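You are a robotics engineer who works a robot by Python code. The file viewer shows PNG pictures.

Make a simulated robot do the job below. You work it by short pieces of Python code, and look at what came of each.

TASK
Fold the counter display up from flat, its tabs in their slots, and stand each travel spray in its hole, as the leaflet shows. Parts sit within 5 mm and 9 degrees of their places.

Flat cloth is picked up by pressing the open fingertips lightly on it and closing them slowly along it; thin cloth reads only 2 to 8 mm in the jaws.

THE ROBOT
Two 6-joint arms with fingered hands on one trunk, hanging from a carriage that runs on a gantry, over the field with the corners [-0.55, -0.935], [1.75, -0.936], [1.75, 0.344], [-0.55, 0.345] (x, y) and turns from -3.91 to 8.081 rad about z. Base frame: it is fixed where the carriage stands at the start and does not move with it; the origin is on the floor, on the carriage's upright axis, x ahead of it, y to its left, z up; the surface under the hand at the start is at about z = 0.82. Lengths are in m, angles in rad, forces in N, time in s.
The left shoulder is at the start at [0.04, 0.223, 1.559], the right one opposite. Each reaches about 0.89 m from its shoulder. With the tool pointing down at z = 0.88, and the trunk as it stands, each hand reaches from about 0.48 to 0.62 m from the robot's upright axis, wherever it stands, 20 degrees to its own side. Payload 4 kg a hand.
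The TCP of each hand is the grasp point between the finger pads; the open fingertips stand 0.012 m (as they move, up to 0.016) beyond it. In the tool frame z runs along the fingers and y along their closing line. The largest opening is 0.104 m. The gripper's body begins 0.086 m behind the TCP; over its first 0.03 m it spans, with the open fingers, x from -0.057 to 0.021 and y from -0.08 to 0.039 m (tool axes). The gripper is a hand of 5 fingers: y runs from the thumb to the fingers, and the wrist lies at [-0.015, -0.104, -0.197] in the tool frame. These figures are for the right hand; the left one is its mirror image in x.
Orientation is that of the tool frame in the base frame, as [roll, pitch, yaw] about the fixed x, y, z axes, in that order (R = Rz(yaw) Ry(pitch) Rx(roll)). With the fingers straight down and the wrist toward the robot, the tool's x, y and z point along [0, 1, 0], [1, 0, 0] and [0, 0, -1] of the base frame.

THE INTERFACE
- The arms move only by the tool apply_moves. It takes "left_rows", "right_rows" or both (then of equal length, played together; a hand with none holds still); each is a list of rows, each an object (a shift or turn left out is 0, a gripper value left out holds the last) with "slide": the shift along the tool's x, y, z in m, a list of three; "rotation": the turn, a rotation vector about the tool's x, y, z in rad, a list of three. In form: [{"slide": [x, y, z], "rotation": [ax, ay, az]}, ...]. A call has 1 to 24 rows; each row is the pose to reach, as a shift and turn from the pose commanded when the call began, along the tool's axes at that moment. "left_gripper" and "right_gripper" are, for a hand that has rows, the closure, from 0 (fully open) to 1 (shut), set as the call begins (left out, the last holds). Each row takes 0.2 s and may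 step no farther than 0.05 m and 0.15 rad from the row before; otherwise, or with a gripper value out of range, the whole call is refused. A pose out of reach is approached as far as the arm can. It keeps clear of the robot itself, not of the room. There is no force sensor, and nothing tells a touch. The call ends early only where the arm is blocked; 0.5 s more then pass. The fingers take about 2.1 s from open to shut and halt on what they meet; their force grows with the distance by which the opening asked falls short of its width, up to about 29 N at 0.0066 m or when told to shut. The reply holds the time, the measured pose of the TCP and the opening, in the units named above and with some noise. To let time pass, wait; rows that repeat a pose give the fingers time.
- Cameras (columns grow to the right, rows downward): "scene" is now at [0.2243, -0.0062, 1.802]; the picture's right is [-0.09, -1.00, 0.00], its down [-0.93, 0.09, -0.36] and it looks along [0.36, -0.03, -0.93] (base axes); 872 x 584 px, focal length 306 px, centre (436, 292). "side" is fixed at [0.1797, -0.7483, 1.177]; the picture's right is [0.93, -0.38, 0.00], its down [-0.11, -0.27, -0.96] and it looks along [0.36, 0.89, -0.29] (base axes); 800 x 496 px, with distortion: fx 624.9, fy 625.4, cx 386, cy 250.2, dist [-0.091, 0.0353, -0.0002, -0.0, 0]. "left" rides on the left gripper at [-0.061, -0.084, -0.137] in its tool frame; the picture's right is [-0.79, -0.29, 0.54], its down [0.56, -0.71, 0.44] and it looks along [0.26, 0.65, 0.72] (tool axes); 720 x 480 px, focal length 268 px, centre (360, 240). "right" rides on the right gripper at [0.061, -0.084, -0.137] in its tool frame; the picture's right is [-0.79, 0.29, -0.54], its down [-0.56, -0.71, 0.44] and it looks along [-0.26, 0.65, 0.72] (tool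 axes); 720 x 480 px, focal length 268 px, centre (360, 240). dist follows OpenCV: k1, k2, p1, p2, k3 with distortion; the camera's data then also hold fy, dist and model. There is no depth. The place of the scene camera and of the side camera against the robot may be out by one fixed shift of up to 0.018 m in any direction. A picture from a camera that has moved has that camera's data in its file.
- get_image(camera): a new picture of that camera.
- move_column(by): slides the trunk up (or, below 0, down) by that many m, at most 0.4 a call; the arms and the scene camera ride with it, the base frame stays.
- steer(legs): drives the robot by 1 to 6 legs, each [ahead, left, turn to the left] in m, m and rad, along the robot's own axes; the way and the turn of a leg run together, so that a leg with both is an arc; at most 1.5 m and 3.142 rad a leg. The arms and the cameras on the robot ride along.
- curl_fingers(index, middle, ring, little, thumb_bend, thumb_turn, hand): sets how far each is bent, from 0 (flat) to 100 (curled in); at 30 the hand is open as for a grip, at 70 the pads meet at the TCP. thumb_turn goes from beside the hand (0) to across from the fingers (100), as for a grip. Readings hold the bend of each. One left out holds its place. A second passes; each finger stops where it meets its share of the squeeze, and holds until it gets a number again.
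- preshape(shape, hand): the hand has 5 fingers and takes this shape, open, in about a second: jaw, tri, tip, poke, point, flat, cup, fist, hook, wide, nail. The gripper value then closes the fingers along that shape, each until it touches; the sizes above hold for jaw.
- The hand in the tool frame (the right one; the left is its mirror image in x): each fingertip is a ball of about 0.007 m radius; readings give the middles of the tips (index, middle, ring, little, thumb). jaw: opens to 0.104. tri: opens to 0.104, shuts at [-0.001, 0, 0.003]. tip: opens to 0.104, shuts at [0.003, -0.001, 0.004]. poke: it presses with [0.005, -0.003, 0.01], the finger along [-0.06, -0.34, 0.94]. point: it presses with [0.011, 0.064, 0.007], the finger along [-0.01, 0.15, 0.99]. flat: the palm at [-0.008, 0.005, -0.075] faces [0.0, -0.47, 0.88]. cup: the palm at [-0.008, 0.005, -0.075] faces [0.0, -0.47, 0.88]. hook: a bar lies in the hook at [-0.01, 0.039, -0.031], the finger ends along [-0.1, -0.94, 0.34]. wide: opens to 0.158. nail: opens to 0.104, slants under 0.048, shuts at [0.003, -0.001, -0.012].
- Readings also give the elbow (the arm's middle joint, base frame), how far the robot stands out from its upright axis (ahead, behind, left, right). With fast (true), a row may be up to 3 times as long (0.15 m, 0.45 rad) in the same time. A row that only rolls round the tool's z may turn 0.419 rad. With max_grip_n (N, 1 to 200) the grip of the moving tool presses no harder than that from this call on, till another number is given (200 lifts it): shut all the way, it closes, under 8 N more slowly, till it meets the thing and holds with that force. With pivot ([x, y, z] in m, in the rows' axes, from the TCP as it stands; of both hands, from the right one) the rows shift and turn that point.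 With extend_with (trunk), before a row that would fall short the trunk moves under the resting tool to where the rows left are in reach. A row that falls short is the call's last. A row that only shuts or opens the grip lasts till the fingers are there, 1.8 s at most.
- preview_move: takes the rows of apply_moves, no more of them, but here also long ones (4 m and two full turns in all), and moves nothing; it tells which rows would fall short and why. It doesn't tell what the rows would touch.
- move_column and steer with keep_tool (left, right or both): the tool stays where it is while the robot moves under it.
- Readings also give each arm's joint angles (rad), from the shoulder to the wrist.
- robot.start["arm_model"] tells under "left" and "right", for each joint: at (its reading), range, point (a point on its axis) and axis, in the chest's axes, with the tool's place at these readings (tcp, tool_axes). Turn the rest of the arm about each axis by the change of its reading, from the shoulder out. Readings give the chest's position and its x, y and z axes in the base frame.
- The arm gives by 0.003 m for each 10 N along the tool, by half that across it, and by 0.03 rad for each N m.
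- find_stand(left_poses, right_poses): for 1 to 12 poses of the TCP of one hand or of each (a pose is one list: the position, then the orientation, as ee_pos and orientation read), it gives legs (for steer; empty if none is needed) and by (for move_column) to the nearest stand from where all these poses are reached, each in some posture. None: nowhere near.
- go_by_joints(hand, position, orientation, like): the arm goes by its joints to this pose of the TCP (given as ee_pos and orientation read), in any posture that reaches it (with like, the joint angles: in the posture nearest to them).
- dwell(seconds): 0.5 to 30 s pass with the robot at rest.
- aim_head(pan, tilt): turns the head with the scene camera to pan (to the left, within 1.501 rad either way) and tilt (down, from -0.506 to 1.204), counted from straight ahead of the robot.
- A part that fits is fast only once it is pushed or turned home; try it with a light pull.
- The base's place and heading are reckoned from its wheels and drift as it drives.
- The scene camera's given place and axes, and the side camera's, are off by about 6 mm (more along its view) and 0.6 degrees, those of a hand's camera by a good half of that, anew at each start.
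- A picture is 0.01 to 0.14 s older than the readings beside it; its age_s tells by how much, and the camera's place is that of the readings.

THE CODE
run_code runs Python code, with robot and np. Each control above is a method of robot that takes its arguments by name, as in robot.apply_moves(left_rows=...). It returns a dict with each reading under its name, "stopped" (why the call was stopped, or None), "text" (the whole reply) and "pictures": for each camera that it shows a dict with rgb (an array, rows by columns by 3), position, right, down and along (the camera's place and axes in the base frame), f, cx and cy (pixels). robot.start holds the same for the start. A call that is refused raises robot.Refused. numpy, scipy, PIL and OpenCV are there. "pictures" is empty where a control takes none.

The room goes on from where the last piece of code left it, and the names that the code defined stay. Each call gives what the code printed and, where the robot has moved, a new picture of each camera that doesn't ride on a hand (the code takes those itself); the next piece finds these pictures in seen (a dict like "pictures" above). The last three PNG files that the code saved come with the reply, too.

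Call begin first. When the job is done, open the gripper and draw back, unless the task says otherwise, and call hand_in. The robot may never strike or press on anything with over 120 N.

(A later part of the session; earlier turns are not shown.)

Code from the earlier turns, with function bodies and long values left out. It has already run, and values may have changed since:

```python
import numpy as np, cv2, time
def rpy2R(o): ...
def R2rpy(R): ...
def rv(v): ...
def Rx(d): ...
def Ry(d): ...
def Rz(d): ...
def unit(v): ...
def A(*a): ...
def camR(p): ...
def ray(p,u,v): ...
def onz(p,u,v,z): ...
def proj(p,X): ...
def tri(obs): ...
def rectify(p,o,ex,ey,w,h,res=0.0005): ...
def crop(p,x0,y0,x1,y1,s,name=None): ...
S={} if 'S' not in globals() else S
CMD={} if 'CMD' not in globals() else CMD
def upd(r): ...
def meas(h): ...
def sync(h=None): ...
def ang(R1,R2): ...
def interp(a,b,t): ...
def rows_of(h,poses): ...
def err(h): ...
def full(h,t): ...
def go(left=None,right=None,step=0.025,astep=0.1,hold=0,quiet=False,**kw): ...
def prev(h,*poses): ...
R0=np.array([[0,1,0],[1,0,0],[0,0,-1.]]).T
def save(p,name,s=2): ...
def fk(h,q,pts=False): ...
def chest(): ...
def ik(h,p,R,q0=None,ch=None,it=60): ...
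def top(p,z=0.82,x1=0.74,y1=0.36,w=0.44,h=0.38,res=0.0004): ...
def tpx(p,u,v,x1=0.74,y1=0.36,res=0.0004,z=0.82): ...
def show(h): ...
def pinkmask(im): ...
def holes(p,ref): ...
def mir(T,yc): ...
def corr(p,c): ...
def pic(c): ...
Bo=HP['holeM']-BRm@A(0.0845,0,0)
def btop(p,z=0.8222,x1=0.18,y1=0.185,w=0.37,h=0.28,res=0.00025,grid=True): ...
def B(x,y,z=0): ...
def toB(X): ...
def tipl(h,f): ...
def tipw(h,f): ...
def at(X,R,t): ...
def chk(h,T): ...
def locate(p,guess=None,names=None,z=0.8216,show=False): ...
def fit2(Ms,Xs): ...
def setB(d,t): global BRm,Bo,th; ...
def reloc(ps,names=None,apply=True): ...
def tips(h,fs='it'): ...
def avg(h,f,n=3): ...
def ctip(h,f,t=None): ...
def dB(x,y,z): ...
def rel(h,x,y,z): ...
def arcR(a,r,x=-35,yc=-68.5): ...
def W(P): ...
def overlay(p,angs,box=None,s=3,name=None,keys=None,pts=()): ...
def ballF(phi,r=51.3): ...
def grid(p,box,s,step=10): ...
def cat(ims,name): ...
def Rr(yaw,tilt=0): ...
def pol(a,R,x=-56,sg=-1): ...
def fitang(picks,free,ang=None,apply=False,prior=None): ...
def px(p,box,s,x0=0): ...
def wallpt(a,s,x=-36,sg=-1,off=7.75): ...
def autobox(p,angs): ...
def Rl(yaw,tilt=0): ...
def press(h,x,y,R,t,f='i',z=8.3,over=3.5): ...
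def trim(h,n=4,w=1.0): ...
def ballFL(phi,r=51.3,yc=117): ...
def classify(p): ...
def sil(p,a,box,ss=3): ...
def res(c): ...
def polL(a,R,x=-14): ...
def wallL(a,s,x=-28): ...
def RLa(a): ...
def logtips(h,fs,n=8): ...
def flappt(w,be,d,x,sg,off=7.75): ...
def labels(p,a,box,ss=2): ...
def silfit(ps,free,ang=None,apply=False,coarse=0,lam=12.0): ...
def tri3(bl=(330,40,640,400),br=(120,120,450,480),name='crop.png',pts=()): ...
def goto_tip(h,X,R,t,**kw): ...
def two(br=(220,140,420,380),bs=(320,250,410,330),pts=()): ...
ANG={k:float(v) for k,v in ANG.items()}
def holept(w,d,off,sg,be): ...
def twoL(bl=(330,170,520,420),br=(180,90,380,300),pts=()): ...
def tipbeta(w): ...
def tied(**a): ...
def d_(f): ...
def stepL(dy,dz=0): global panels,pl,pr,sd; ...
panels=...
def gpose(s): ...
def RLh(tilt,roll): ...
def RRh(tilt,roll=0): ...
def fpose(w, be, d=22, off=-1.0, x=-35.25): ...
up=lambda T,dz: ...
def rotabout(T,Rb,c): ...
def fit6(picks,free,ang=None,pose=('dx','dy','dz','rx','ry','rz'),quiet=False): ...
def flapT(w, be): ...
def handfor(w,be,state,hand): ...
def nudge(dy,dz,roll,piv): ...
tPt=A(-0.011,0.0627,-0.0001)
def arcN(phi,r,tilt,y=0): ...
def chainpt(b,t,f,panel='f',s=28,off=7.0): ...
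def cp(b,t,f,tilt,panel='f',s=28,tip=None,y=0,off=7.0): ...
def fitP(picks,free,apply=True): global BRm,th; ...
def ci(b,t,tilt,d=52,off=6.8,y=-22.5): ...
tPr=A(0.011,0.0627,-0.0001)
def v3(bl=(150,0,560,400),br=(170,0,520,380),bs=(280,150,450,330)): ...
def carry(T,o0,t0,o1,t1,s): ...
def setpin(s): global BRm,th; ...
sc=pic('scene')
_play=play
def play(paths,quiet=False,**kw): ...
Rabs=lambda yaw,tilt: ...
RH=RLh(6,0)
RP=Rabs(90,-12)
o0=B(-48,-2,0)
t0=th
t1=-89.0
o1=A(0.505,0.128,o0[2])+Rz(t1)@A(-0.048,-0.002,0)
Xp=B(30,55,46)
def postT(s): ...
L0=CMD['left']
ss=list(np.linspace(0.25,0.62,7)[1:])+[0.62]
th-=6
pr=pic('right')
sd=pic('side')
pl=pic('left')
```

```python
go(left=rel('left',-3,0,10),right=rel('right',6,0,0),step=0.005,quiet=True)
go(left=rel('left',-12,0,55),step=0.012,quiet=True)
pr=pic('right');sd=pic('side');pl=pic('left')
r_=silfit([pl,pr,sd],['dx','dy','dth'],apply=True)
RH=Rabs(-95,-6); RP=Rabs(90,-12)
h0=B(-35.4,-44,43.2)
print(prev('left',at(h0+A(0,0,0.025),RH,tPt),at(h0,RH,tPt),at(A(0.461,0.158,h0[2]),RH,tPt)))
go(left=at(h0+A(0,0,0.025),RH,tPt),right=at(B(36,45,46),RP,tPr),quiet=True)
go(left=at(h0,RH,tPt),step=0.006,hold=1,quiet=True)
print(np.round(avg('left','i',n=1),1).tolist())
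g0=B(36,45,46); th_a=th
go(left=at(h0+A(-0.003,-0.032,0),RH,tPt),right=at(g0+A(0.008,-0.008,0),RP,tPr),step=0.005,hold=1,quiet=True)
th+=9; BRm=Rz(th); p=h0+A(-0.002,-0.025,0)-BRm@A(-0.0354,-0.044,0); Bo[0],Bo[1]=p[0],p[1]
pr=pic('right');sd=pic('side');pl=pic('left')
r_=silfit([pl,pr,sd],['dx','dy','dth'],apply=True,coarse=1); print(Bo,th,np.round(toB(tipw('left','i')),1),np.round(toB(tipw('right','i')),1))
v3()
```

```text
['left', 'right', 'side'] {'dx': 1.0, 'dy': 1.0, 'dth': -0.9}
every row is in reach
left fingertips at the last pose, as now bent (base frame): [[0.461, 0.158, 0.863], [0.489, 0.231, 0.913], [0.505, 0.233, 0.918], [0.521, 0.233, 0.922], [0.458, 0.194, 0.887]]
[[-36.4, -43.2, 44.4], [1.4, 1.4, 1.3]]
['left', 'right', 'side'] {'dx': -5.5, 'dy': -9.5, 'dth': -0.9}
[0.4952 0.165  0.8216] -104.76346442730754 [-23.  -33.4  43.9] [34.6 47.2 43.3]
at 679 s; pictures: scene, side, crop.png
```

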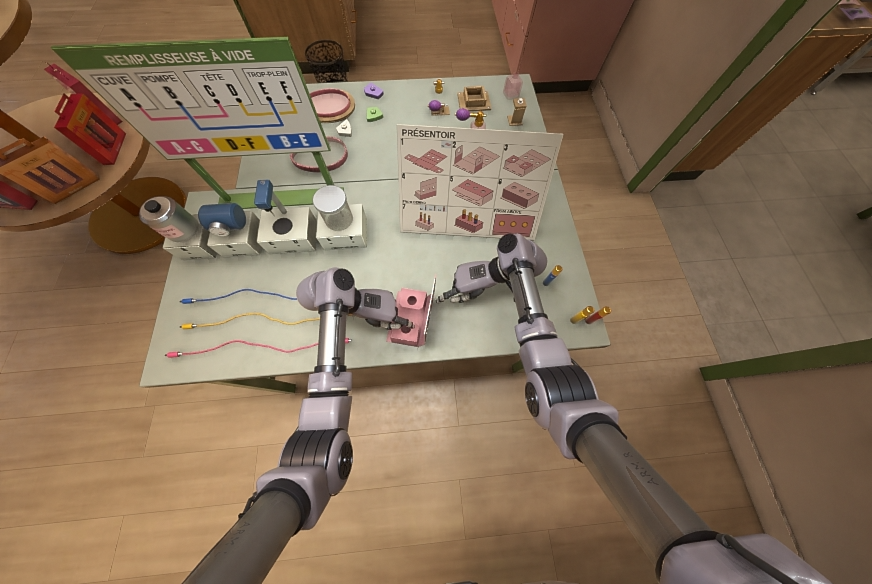

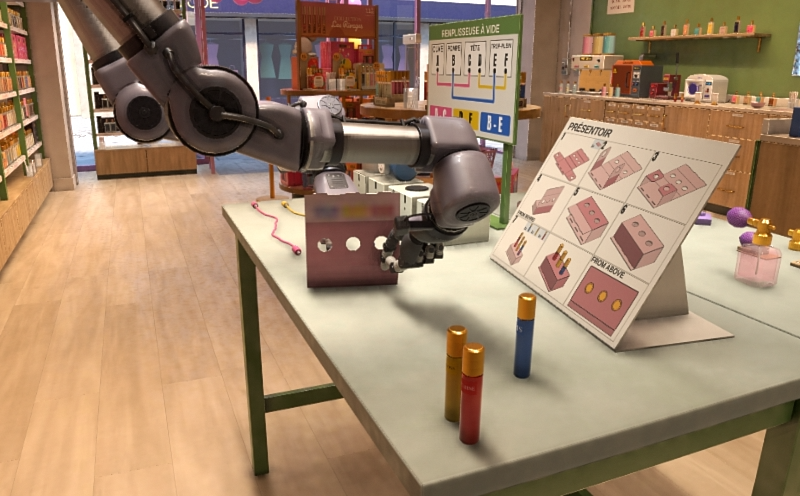

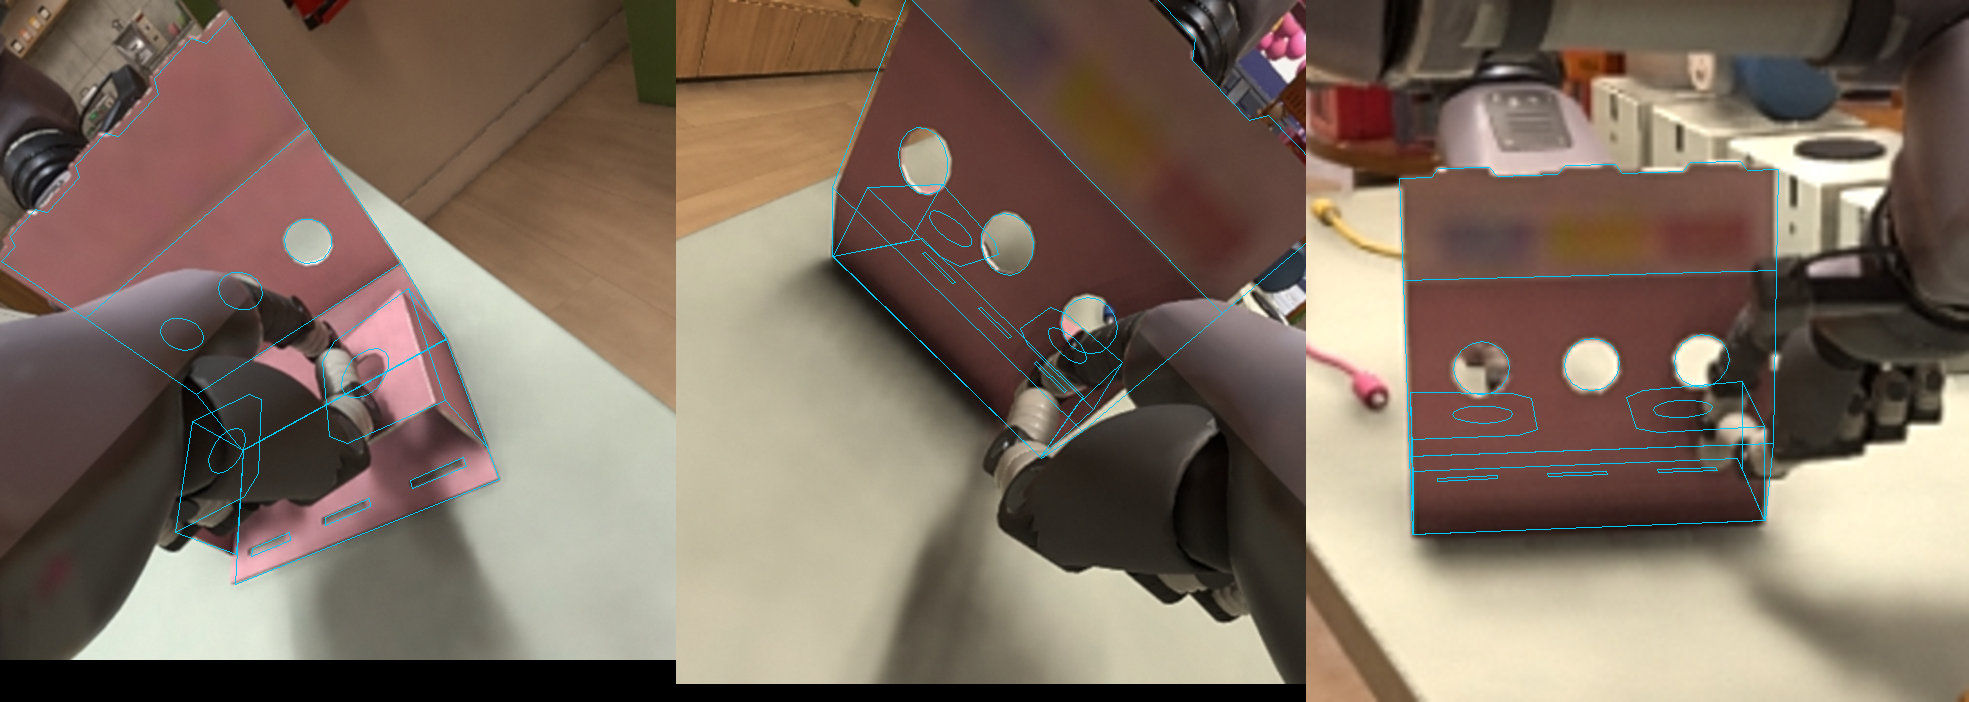

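```python
go(left=rel('left',0,0,18),right=rel('right',8,0,0),step=0.006,quiet=True,hold=1)
pr=pic('right');sd=pic('side');pl=pic('left')
r_=silfit([pl,pr,sd],['dx','dy','dth'],apply=True)
h0=B(-33,-44,37.5)
go(left=at(B(-35,-44,60),RH,tPt),quiet=True)
go(left=at(h0,RH,tPt),step=0.005,hold=1,quiet=True)
print(np.round(avg('left','i',n=1),1).tolist())
g0=CMD['right'][0]+CMD['right'][1]@tPr
go(left=at(h0+A(0.002,-0.034,0),RH,tPt),right=at(g0+A(0.008,-0.008,0),RP,tPr),step=0.005,hold=1,quiet=True)
th+=10; BRm=Rz(th); p=h0+A(0.002,-0.027,0)-BRm@A(-0.033,-0.044,0); Bo[0],Bo[1]=p[0],p[1]
pr=pic('right');sd=pic('side');pl=pic('left')
r_=silfit([pl,pr,sd],['dx','dy','dth'],apply=True,coarse=1); print(Bo,th,np.round(toB(tipw('left','i')),1),np.round(toB(tipw('right','i')),1))
v3()
```

```text
['left', 'right', 'side'] {'dx': -0.5, 'dy': -0.5, 'dth': -0.1}
[[-32.9, -43.6, 35.7], [0.7, 0.6, -1.7]]
['left', 'right', 'side'] {'dx': 6.0, 'dy': -3.5, 'dth': 2.4}
[0.4998 0.1394 0.8216] -92.51346442730754 [-32.8 -38.6  35.5] [35.5 41.6 43.9]
at 684 s; pictures: scene, side, crop.png
```

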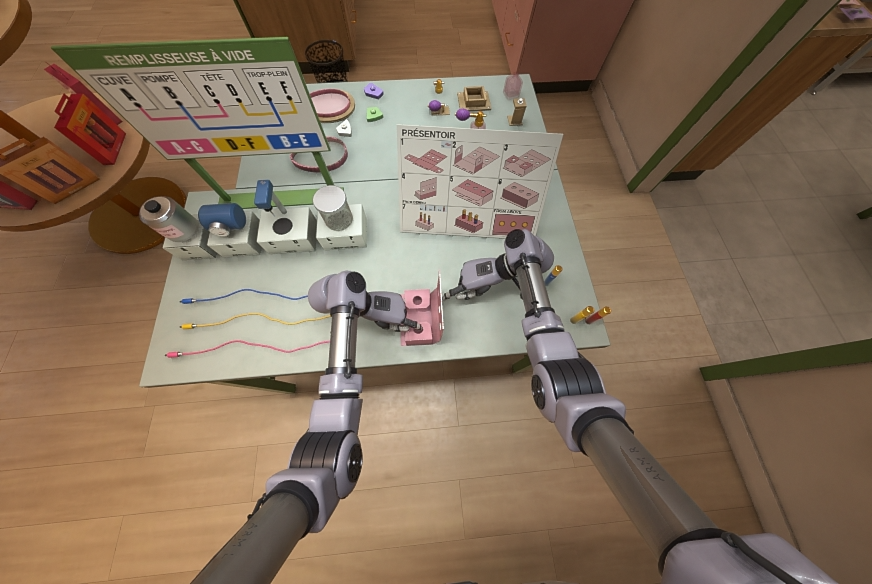

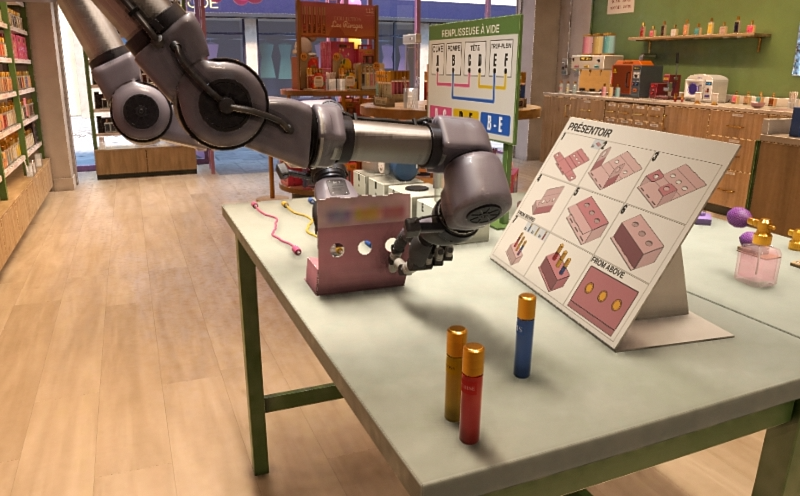

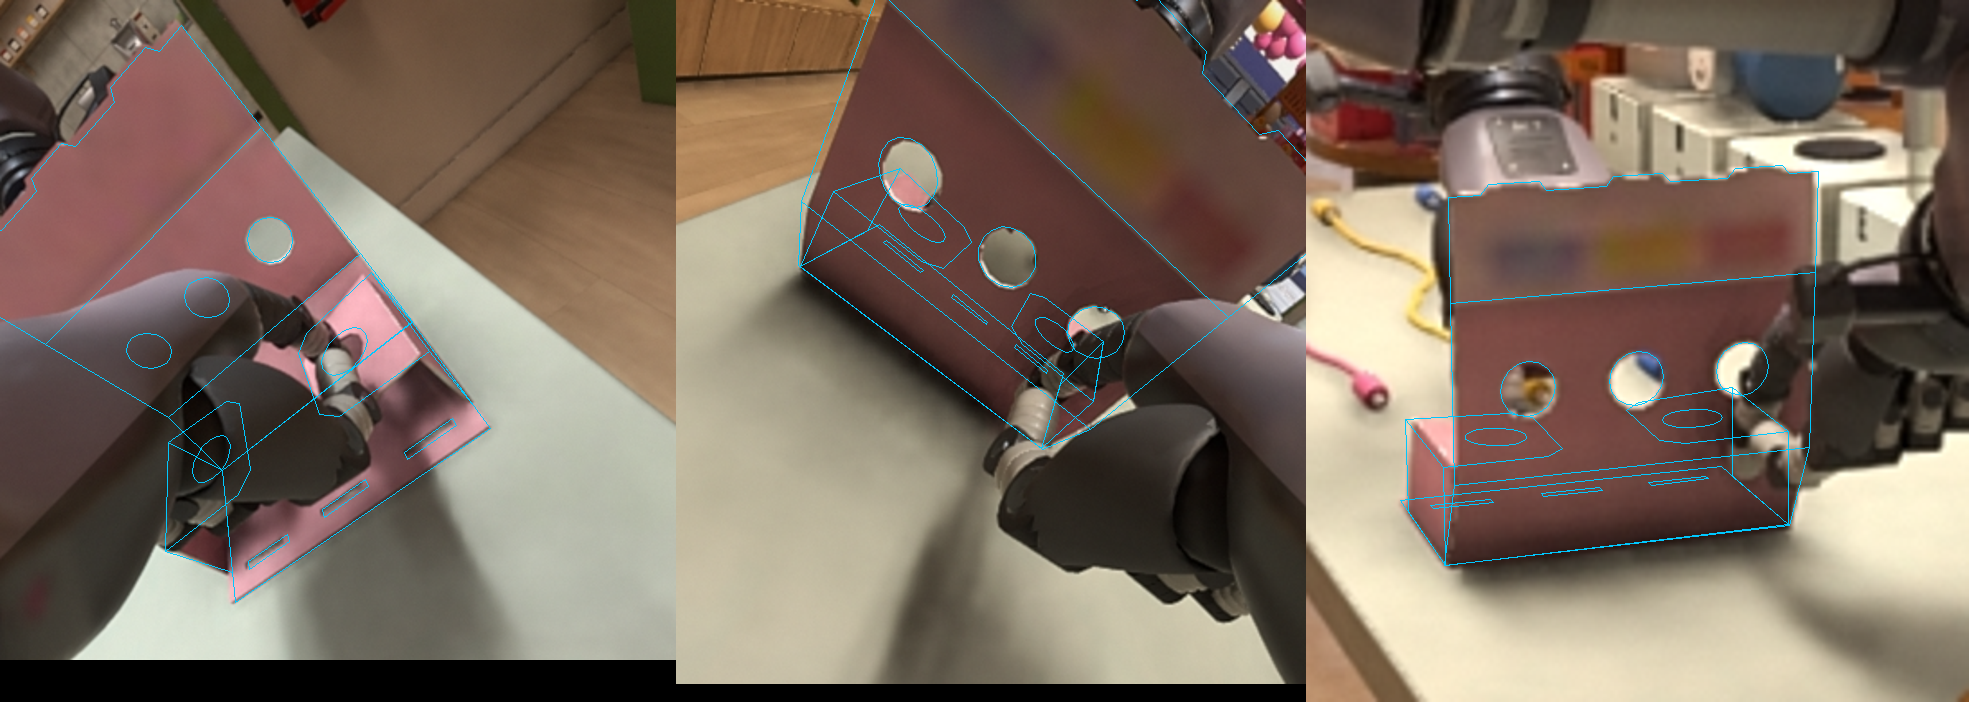

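```python
play({'left':[(CMD['left'][0]+dB(x,y,z),CMD['left'][1]) for x,y,z in [(-2,-2,2),(-4,-3,7),(-6,-4,14),(-8,-4,24),(-12,-4,40)]]},quiet=True)
go(left=at(B(-95,45,75),RLh(-12,0),tPt),right=rel('right',50,-20,60),quiet=True,hold=1)
pr=pic('right');sd=pic('side');pl=pic('left');sc=pic('scene')
r_=silfit([pl,pr,sd],['dx','dy','dth'],apply=True)
pa=pl
go(left=at(B(-110,110,90),RLh(-15,0),tPt),quiet=True,hold=1)
pl=pic('left')
cat([overlay(pa,ANG,box=(260,130,560,400),s=3.2),overlay(pl,ANG,box=(330,80,600,350),s=3.2)],'crop.png')
```

```text
['left', 'right', 'side'] {'dx': 0.0, 'dy': 1.0, 'dth': -0.3}
NOTE {'left hand out of reach, approached as far as the arm can': 'row 2 (row 2: the arm is stretched; short by 0.005 m and 0.0 rad)'}
STOPPED None
left err [-26.1608  -7.1989  -4.2755] [ 1.3854 -0.0659  0.1778]
Traceback (most recent call last):
  File "code149", line 6, in <module>
    go(left=at(B(-110,110,90),RLh(-15,0),tPt),quiet=True,hold=1)
    ~~^^^^^^^^^^^^^^^^^^^^^^^^^^^^^^^^^^^^^^^^^^^^^^^^^^^^^^^^^^
  File "code145", line 7, in play
    if np.linalg.norm(CMD[h][0]-T[0])>0.0005 or np.linalg.norm(meas(h)[0]-T[0])>0.012: raise RuntimeError('move fell short: '+h)
                                                                                       ^^^^^^^^^^^^^^^^^^^^^^^^^^^^^^^^^^^^^^^^^
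RuntimeError: move fell short: left
at 688 s; pictures: scene, side
```

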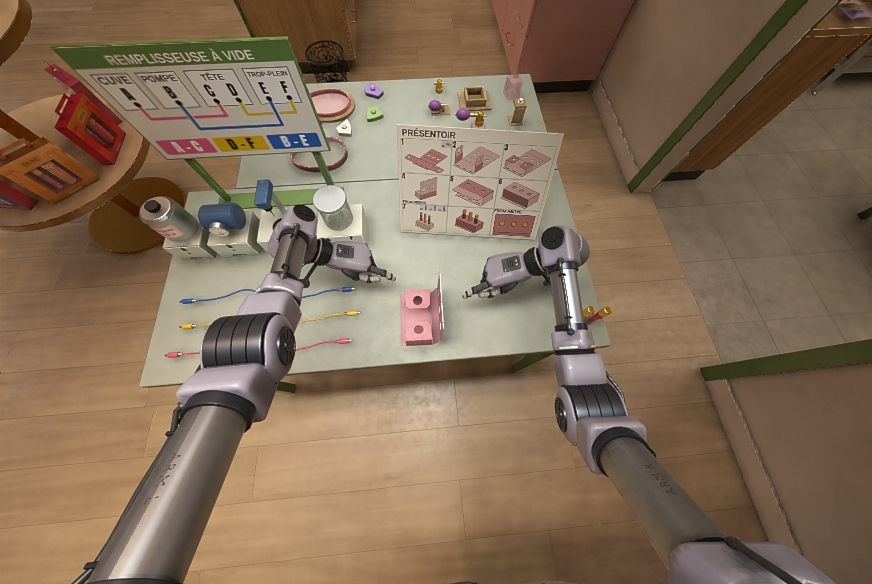

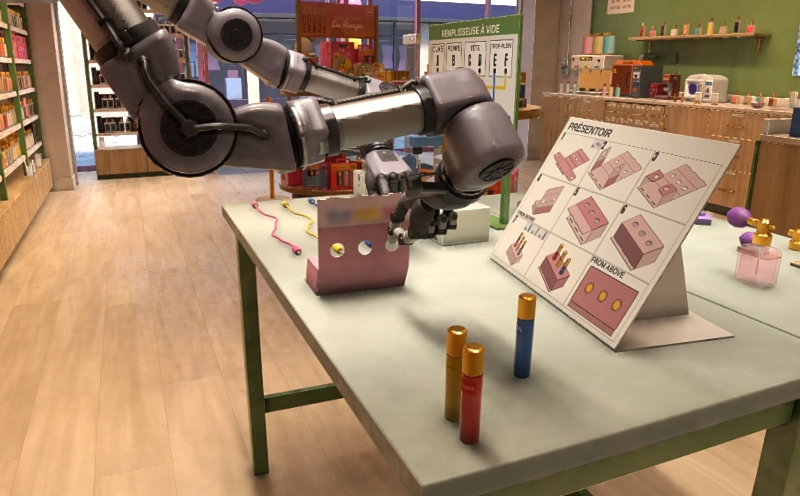

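```python
pl=pic('left')
cat([overlay(pa,ANG,box=(260,130,560,400),s=3.2),overlay(pl,ANG,box=(330,100,600,370),s=3.2)],'crop.png')
```

```text
at 688 s; pictures: crop.png
```

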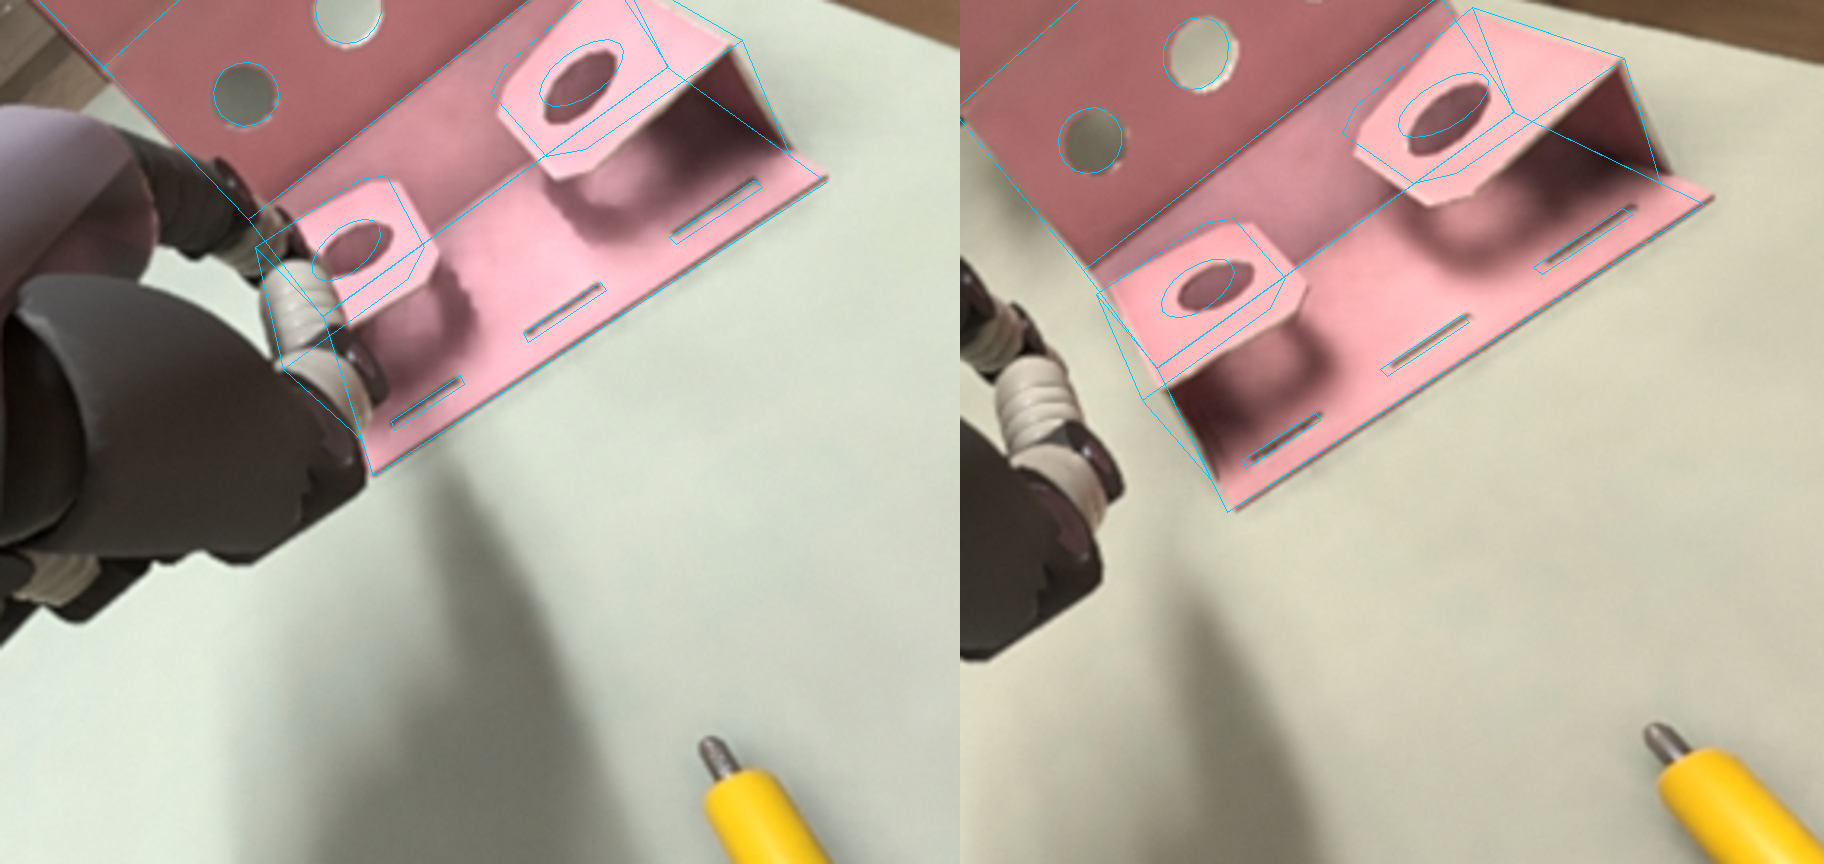

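```python
fa=px(pa,(260,130,560,400),3.2,0); fb=px(pl,(330,100,600,370),3.2,960)
picks=[fa('flapR',5,733,45),fa('flapR',4,590,171),fa('flapR',3,553,181),fa('flapR',2,497,112),fa('fhR',None,580,87),fa('wallR',3,790,152),fa('base',2,827,178),fa('base',3,373,474),fa('flapL',2,396,178),fa('flapL',3,441,259),fa('flapL',4,424,288),fa('fhL',None,357,250),fa('h1',None,247,95),fa('s1',None,563,309)]
fit6(picks,['aR','fR','aL','fL'],pose=('dx','dy','rz'))
picks2=[fb('flapR',5,1622,60),fb('flapR',4,1471,195),fb('flapR',3,1429,206),fb('flapR',2,1353,150),fb('fhR',None,1448,118),fb('wallR',3,1668,176),fb('base',2,1715,197),fb('base',3,1235,511),fb('flapL',2,1256,222),fb('flapL',1,1220,225),fb('flapL',3,1308,286),fb('flapL',4,1291,314),fb('flapL',5,1164,388),fb('flapL',0,1108,287),fb('fhL',None,1215,285),fb('wallL',3,1217,479),fb('h1',None,1203,56),fb('h0',None,1093,141),fb('s1',None,1430,341)]
a,_,_=fit6(picks2,['aR','fR','aL','fL'],pose=('dx','dy','rz'))
a,_,_=fit6(picks2,['aR','fR','aL','fL'])
```

```text
{'aR': 93.8, 'fR': 96.4, 'aL': 94.0, 'fL': 94.7, 'dx': 0.5, 'dy': 0.6, 'rz': 0.8} res [ -0.2  -0.1  -0.1  -0.5   0.3  -0.8   0.    0.9  -0.    0.4  -0.6   0.3  -0.8   0.1   0.6   0.8   1.1   2.1  -0.2  -1.   -0.3  -0.9  -0.1   0.8  31.  -26.3
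   0.5   0.7]
{'aR': 93.8, 'fR': 97.1, 'aL': 94.9, 'fL': 93.7, 'dx': -0.3, 'dy': -1.7, 'rz': 0.5} res [ 0.3 -0.3 -0.8 -0.6 -0.4 -0.1  0.6  1.3  0.2  0.3 -0.   0.5 -0.8  0.3 -0.  -0.2 -0.7  0.3  1.   0.5  0.3 -0.9  0.8 -1.  -1.8  1.2 -0.   0.2  0.2  0.6  0.5
 -0.2 -0.9 -1.5  0.3 -0.6  0.5  0.4]
{'aR': 93.7, 'fR': 97.3, 'aL': 95.0, 'fL': 93.6, 'dx': -0.2, 'dy': -2.0, 'dz': 0.2, 'rx': -0.4, 'ry': -0.3, 'rz': 0.2} res [ 0.2 -0.4 -0.9 -0.5 -0.5 -0.   0.7  1.   0.2  0.1  0.   0.3 -0.9  0.2  0.  -0.1 -0.7  0.2  1.1  0.3  0.2 -0.7  0.7 -0.8 -1.7  1.6  0.1  0.1  0.2  0.7  0.6
 -0.2 -1.  -1.6  0.3 -0.5  0.4  0.4]
at 688 s; pictures: none, as the robot has not moved
```

```python
ANG.update(aR=93.8,fR=96.8,aL=94.6,fL=94.0)
RH=RLh(-14,0)
go(left=at(B(-105,-10,70),RH,tPt),quiet=True)
for i,m in ((40,40),(25,25),(12,12),(0,0),(40,40)):
    upd(robot.curl_fingers(index=i,middle=m,hand='left')); upd(robot.dwell(seconds=0.5))
    show('left')
```

```text
left fingers [40.0, 70.0, 100.0, 100.0, 98.0, 88.0] 0.0208 [[-10.2, 45.6, 4.1], [10.0, 20.3, -12.3], [26.1, -10.3, -62.4], [42.1, -10.0, -66.8], [-17.0, 30.3, -26.9]]
left fingers [26.0, 28.0, 100.0, 100.0, 97.0, 88.0] 0.0296 [[-11.4, 64.8, -0.1], [9.4, 63.2, 2.1], [26.1, -10.3, -62.4], [42.1, -10.0, -66.8], [-17.0, 30.3, -26.9]]
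left fingers [12.0, 12.0, 100.0, 100.0, 90.0, 88.0] 0.0398 [[-13.7, 82.4, -10.6], [9.6, 88.4, -5.1], [26.1, -10.3, -62.4], [42.1, -10.0, -66.8], [-17.0, 30.3, -26.9]]
left fingers [0.0, 0.0, 100.0, 100.0, 95.0, 88.0] 0.051 [[-16.0, 95.7, -24.9], [10.3, 105.6, -18.9], [26.1, -10.3, -62.4], [42.1, -10.0, -66.8], [-17.0, 30.3, -26.9]]
left fingers [40.0, 35.0, 100.0, 100.0, 90.0, 88.0] 0.0204 [[-10.2, 45.8, 4.7], [10.0, 52.0, 5.7], [26.1, -10.3, -62.4], [42.1, -10.0, -66.8], [-17.0, 30.3, -26.9]]
at 698 s; pictures: scene, side
```

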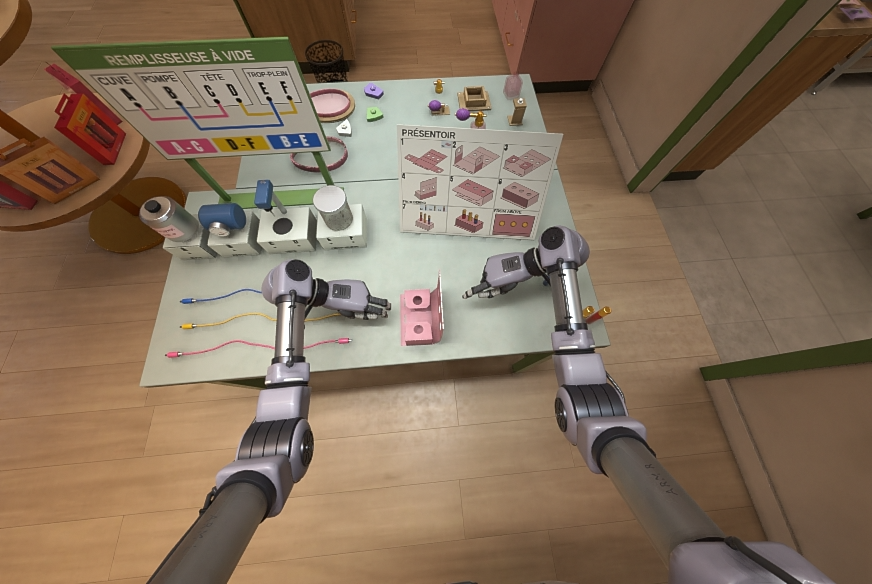

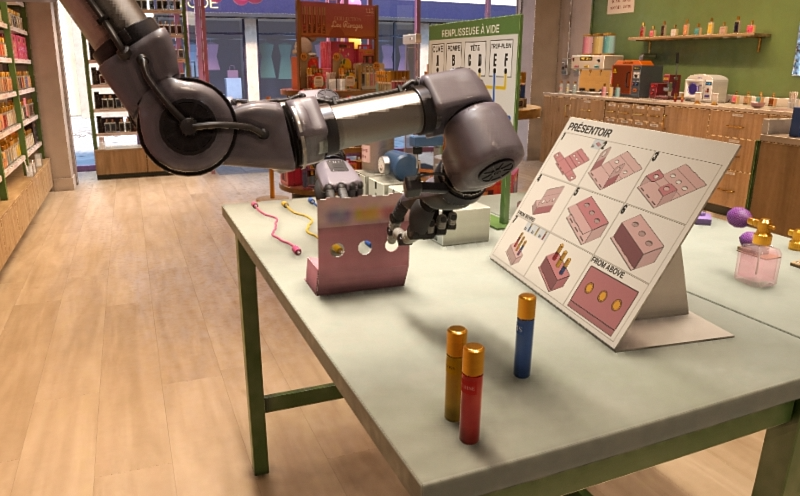

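```python
import cv2
from scipy.ndimage import map_coordinates, gaussian_filter
def gradim(p):
    if '_g' not in p:
        im=p['rgb'].astype(float); g=[np.gradient(gaussian_filter(im[...,c],0.7)) for c in range(3)]
        p['_g']=(np.stack([x[1] for x in g],-1),np.stack([x[0] for x in g],-1))
    return p['_g']
def projN(p,X): return np.array([np.array(proj(p,x)).ravel()[:2] for x in X])
def escore(p,a,keys,T=None):
    gx,gy=gradim(p); P=panels(**a); tot=[]
    for k in keys:
        V=np.array(P[k]); 
        if T is not None: V=V@T[0].T+T[1]
        U=projN(p,[B(*v) for v in V]); U2=np.roll(U,-1,0)
        for u,v in zip(U,U2):
            L=np.linalg.norm(v-u); n=max(1,int(L/2)); s=(np.arange(n)+0.5)/n; Q=u+s[:,None]*(v-u); nn=A(-(v-u)[1],(v-u)[0])/max(L,1e-6)
            g=sum((map_coordinates(gx[...,c],[Q[:,1],Q[:,0]],order=1)*nn[0]+map_coordinates(gy[...,c],[Q[:,1],Q[:,0]],order=1)*nn[1])**2 for c in range(3))**0.5
            tot.append(np.minimum(g,25)**0.7)
    return np.concatenate(tot).mean()
def edgefit(ps,free,keys,rng=12,apply=True):
    import itertools
    a=dict(ANG); best=None
    for step,r in ((rng/6,6),(0.5,3)):
        c=[a[k] for k in free]; best=(-1,None)
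        for d in itertools.product(range(-r,r+1),repeat=len(free)):
            b=dict(a); b.update({k:c[i]+d[i]*step for i,k in enumerate(free)})
            s=sum(escore(p,b,keys) for p in ps)
            if s>best[0]: best=(s,b)
        a=best[1]
    print('edgefit',{k:round(a[k],1) for k in free},round(best[0]/len(ps),2))
    if apply: ANG.update({k:a[k] for k in free})
def posefit(ps,keys=('base','s0','s1','s2','h0','h1','h2'),rng=3):
    global th,BRm
    import itertools
    x=np.zeros(3)
    for step,r in ((rng/2,2),(rng/5,1),(rng/10,1)):
        best=(-1,None)
        for d in itertools.product(range(-r,r+1),repeat=3):
            y=x+A(*d)*step*A(1,1,0.5); s=sum(escore(p,ANG,keys,(Rz(y[2]),A(y[0],y[1],0))) for p in ps)
            if s>best[0]: best=(s,y)
        x=best[1]
    p=B(x[0],x[1],0); Bo[0],Bo[1]=p[0],p[1]; th+=x[2]; BRm=Rz(th); print('posefit',np.round(x,1),round(best[0]/len(ps),2))
upd(robot.curl_fingers(index=34,middle=40,hand='left')); upd(robot.dwell(seconds=0.5)); show('left')
tM=tipl('left','m')
pl=pic('left'); posefit([pl]); RH=RLh(-14,0)
go(left=at(B(-88,-12,30),RH,tM),quiet=True)
go(left=at(B(-80.5,-12,13),RH,tM),step=0.008,hold=1,quiet=True)
print(np.round(toB(tipw('left','m')),1))
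go(left=at(B(-80.5,-12,4.2),RH,tM),step=0.003,hold=1,quiet=True)
print(np.round(avg('left','m',n=2),1).tolist(),np.round(toB(tipw('left','i')),1))
pl=pic('left'); posefit([pl]); edgefit([pl],['aR','fR'],['flapR','fhR'],rng=6)
save_=lambda box=(260,60,560,330): cat([overlay(pl,ANG,box=box,s=3.2)],'crop.png')
save_()
```

```text
left fingers [34.0, 40.0, 100.0, 100.0, 90.0, 88.0] 0.0244 [[-9.5, 53.3, 4.0], [10.5, 46.0, 3.5], [26.1, -10.3, -62.4], [42.1, -10.0, -66.8], [-17.0, 30.3, -26.9]]
posefit [-1.5 -1.2  0.6] 5.5
[-83.9 -11.6  11.6]
[[-82.6, -11.7, 8.1], [1.0, 3.0, 4.3]] [-76.5 -31.4  10.5]
posefit [2.4 0.3 0.9] 4.12
edgefit {'aR': 95.3, 'fR': 92.8} 7.76
at 702 s; pictures: scene, side, crop.png
```

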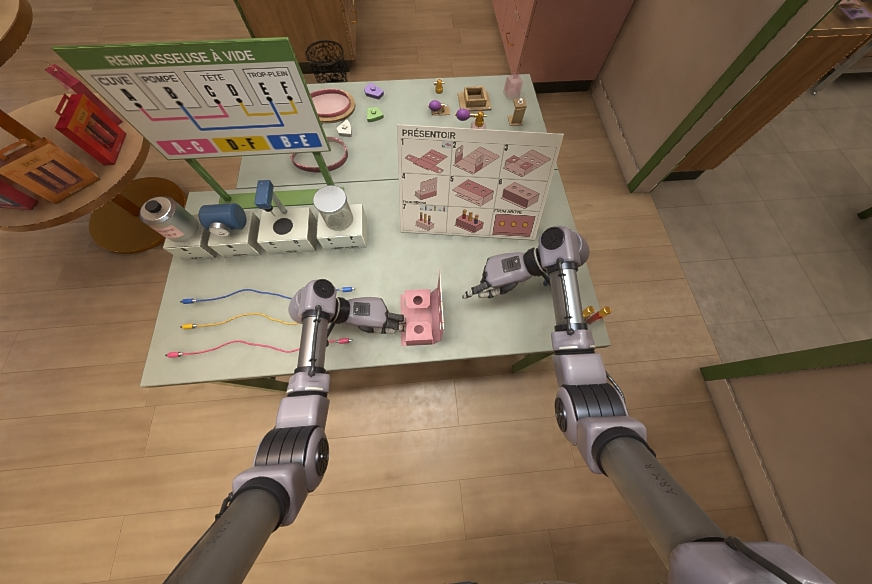

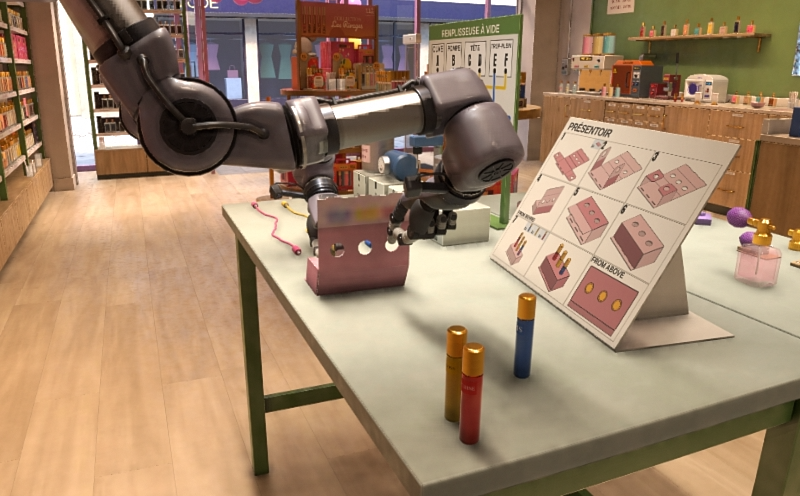

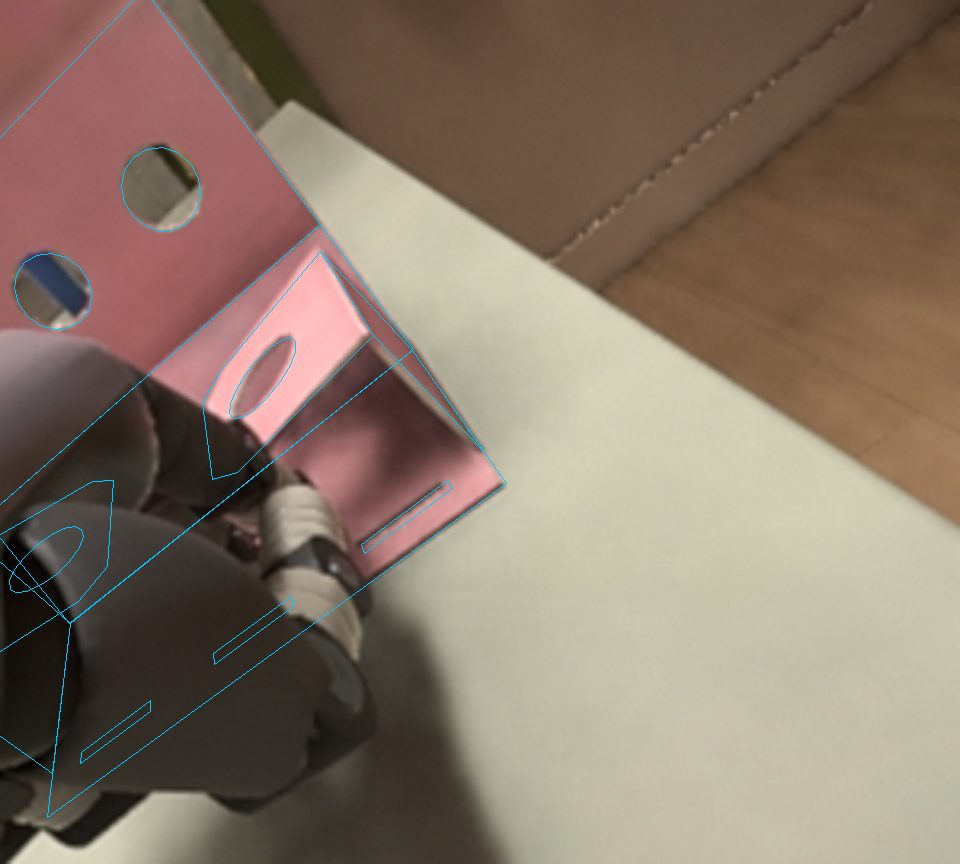

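```python
go(left=rel('left',0,0,8),step=0.004,quiet=True); go(left=rel('left',5.5,0,0),quiet=True); go(left=rel('left',0,0,-7),step=0.003,hold=1,quiet=True)
print(np.round(avg('left','m',n=2),1).tolist())
ims=[]
for b_ in (26,20,15):
    upd(robot.curl_fingers(index=b_,hand='left'))
    pl=pic('left'); print(b_,S['left_bend'][:2],np.round(toB(tipw('left','i')),1),np.round(toB(tipw('left','m')),1))
    posefit([pl],keys=('base','s2','h1','h2'),rng=2); edgefit([pl],['aR','fR'],['flapR','fhR'],rng=12)
    ims.append(overlay(pl,ANG,box=(290,100,440,270),s=4.2))
cat(ims,'crop.png')
```

```text
[[-79.8, -10.7, 8.5], [1.2, 2.8, 3.1]]
26 [26.0, 41.0] [-65.4 -32.7  16.9] [-81.7 -11.3   7.5]
posefit [-0.2  1.4  1. ] 5.53
edgefit {'aR': 91.8, 'fR': 89.3} 8.39
20 [20.0, 40.0] [-60.4 -33.9  23. ] [-81.6 -11.6   7.8]
posefit [1.  0.2 0.1] 5.53
edgefit {'aR': 85.8, 'fR': 84.3} 8.12
15 [12.0, 40.0] [-52.3 -36.8  32.9] [-82.9 -11.7   8. ]
posefit [ 0.8  1.2 -0.4] 5.53
edgefit {'aR': 79.8, 'fR': 84.8} 8.74
at 710 s; pictures: scene, side, crop.png
```

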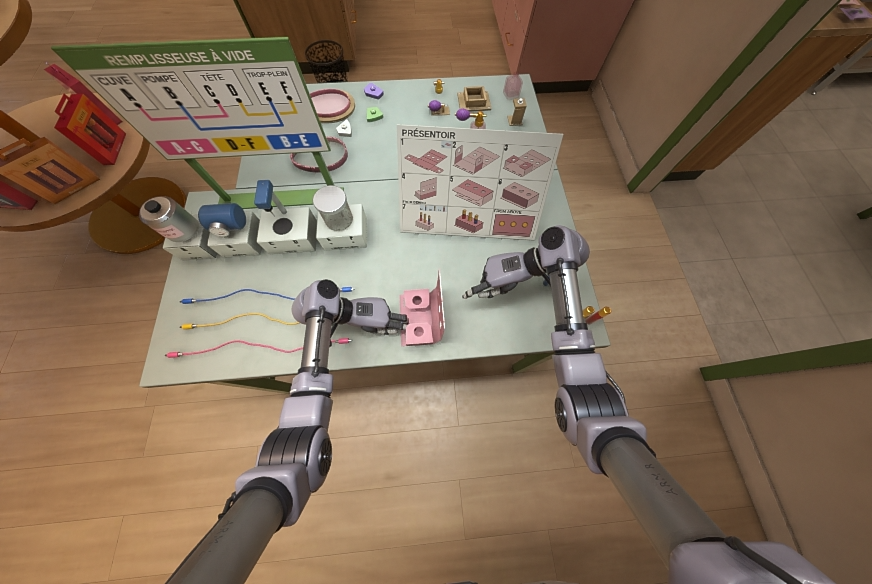

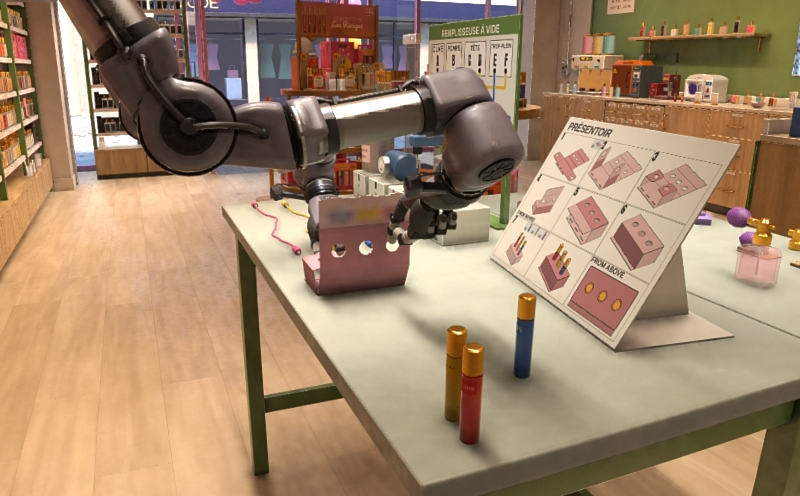

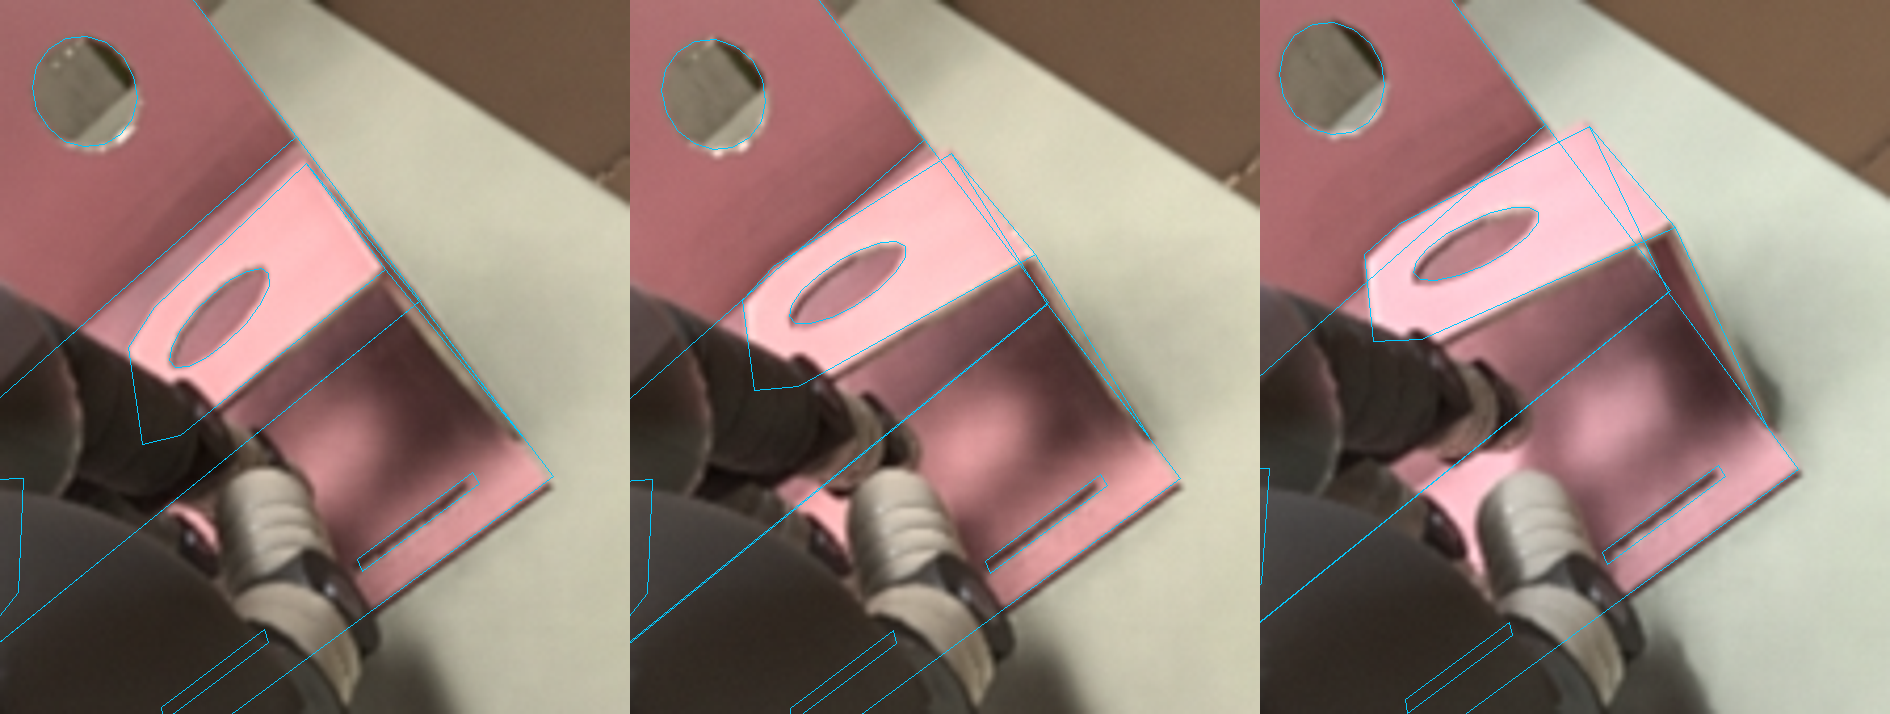

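```python
upd(robot.curl_fingers(index=35,hand='left')); upd(robot.dwell(seconds=0.5))
pl=pic('left'); print(S['left_bend'][:2],np.round(toB(tipw('left','i')),1),np.round(toB(tipw('left','m')),1))
ANG.update(aR=91,fR=93)
posefit([pl],keys=('base','s2','h1','h2'),rng=2); edgefit([pl],['aR','fR'],['flapR','fhR'],rng=12)
cat([overlay(pl,ANG,box=(290,100,440,270),s=4.2)],'crop.png')
```

```text
[35.0, 40.0] [-75.2 -33.7  12.6] [-82.8 -13.7   8.9]
posefit [-1.2 -0.4  0.2] 5.37
edgefit {'aR': 89.0, 'fR': 90.0} 8.21
at 711 s; pictures: scene, side, crop.png
```

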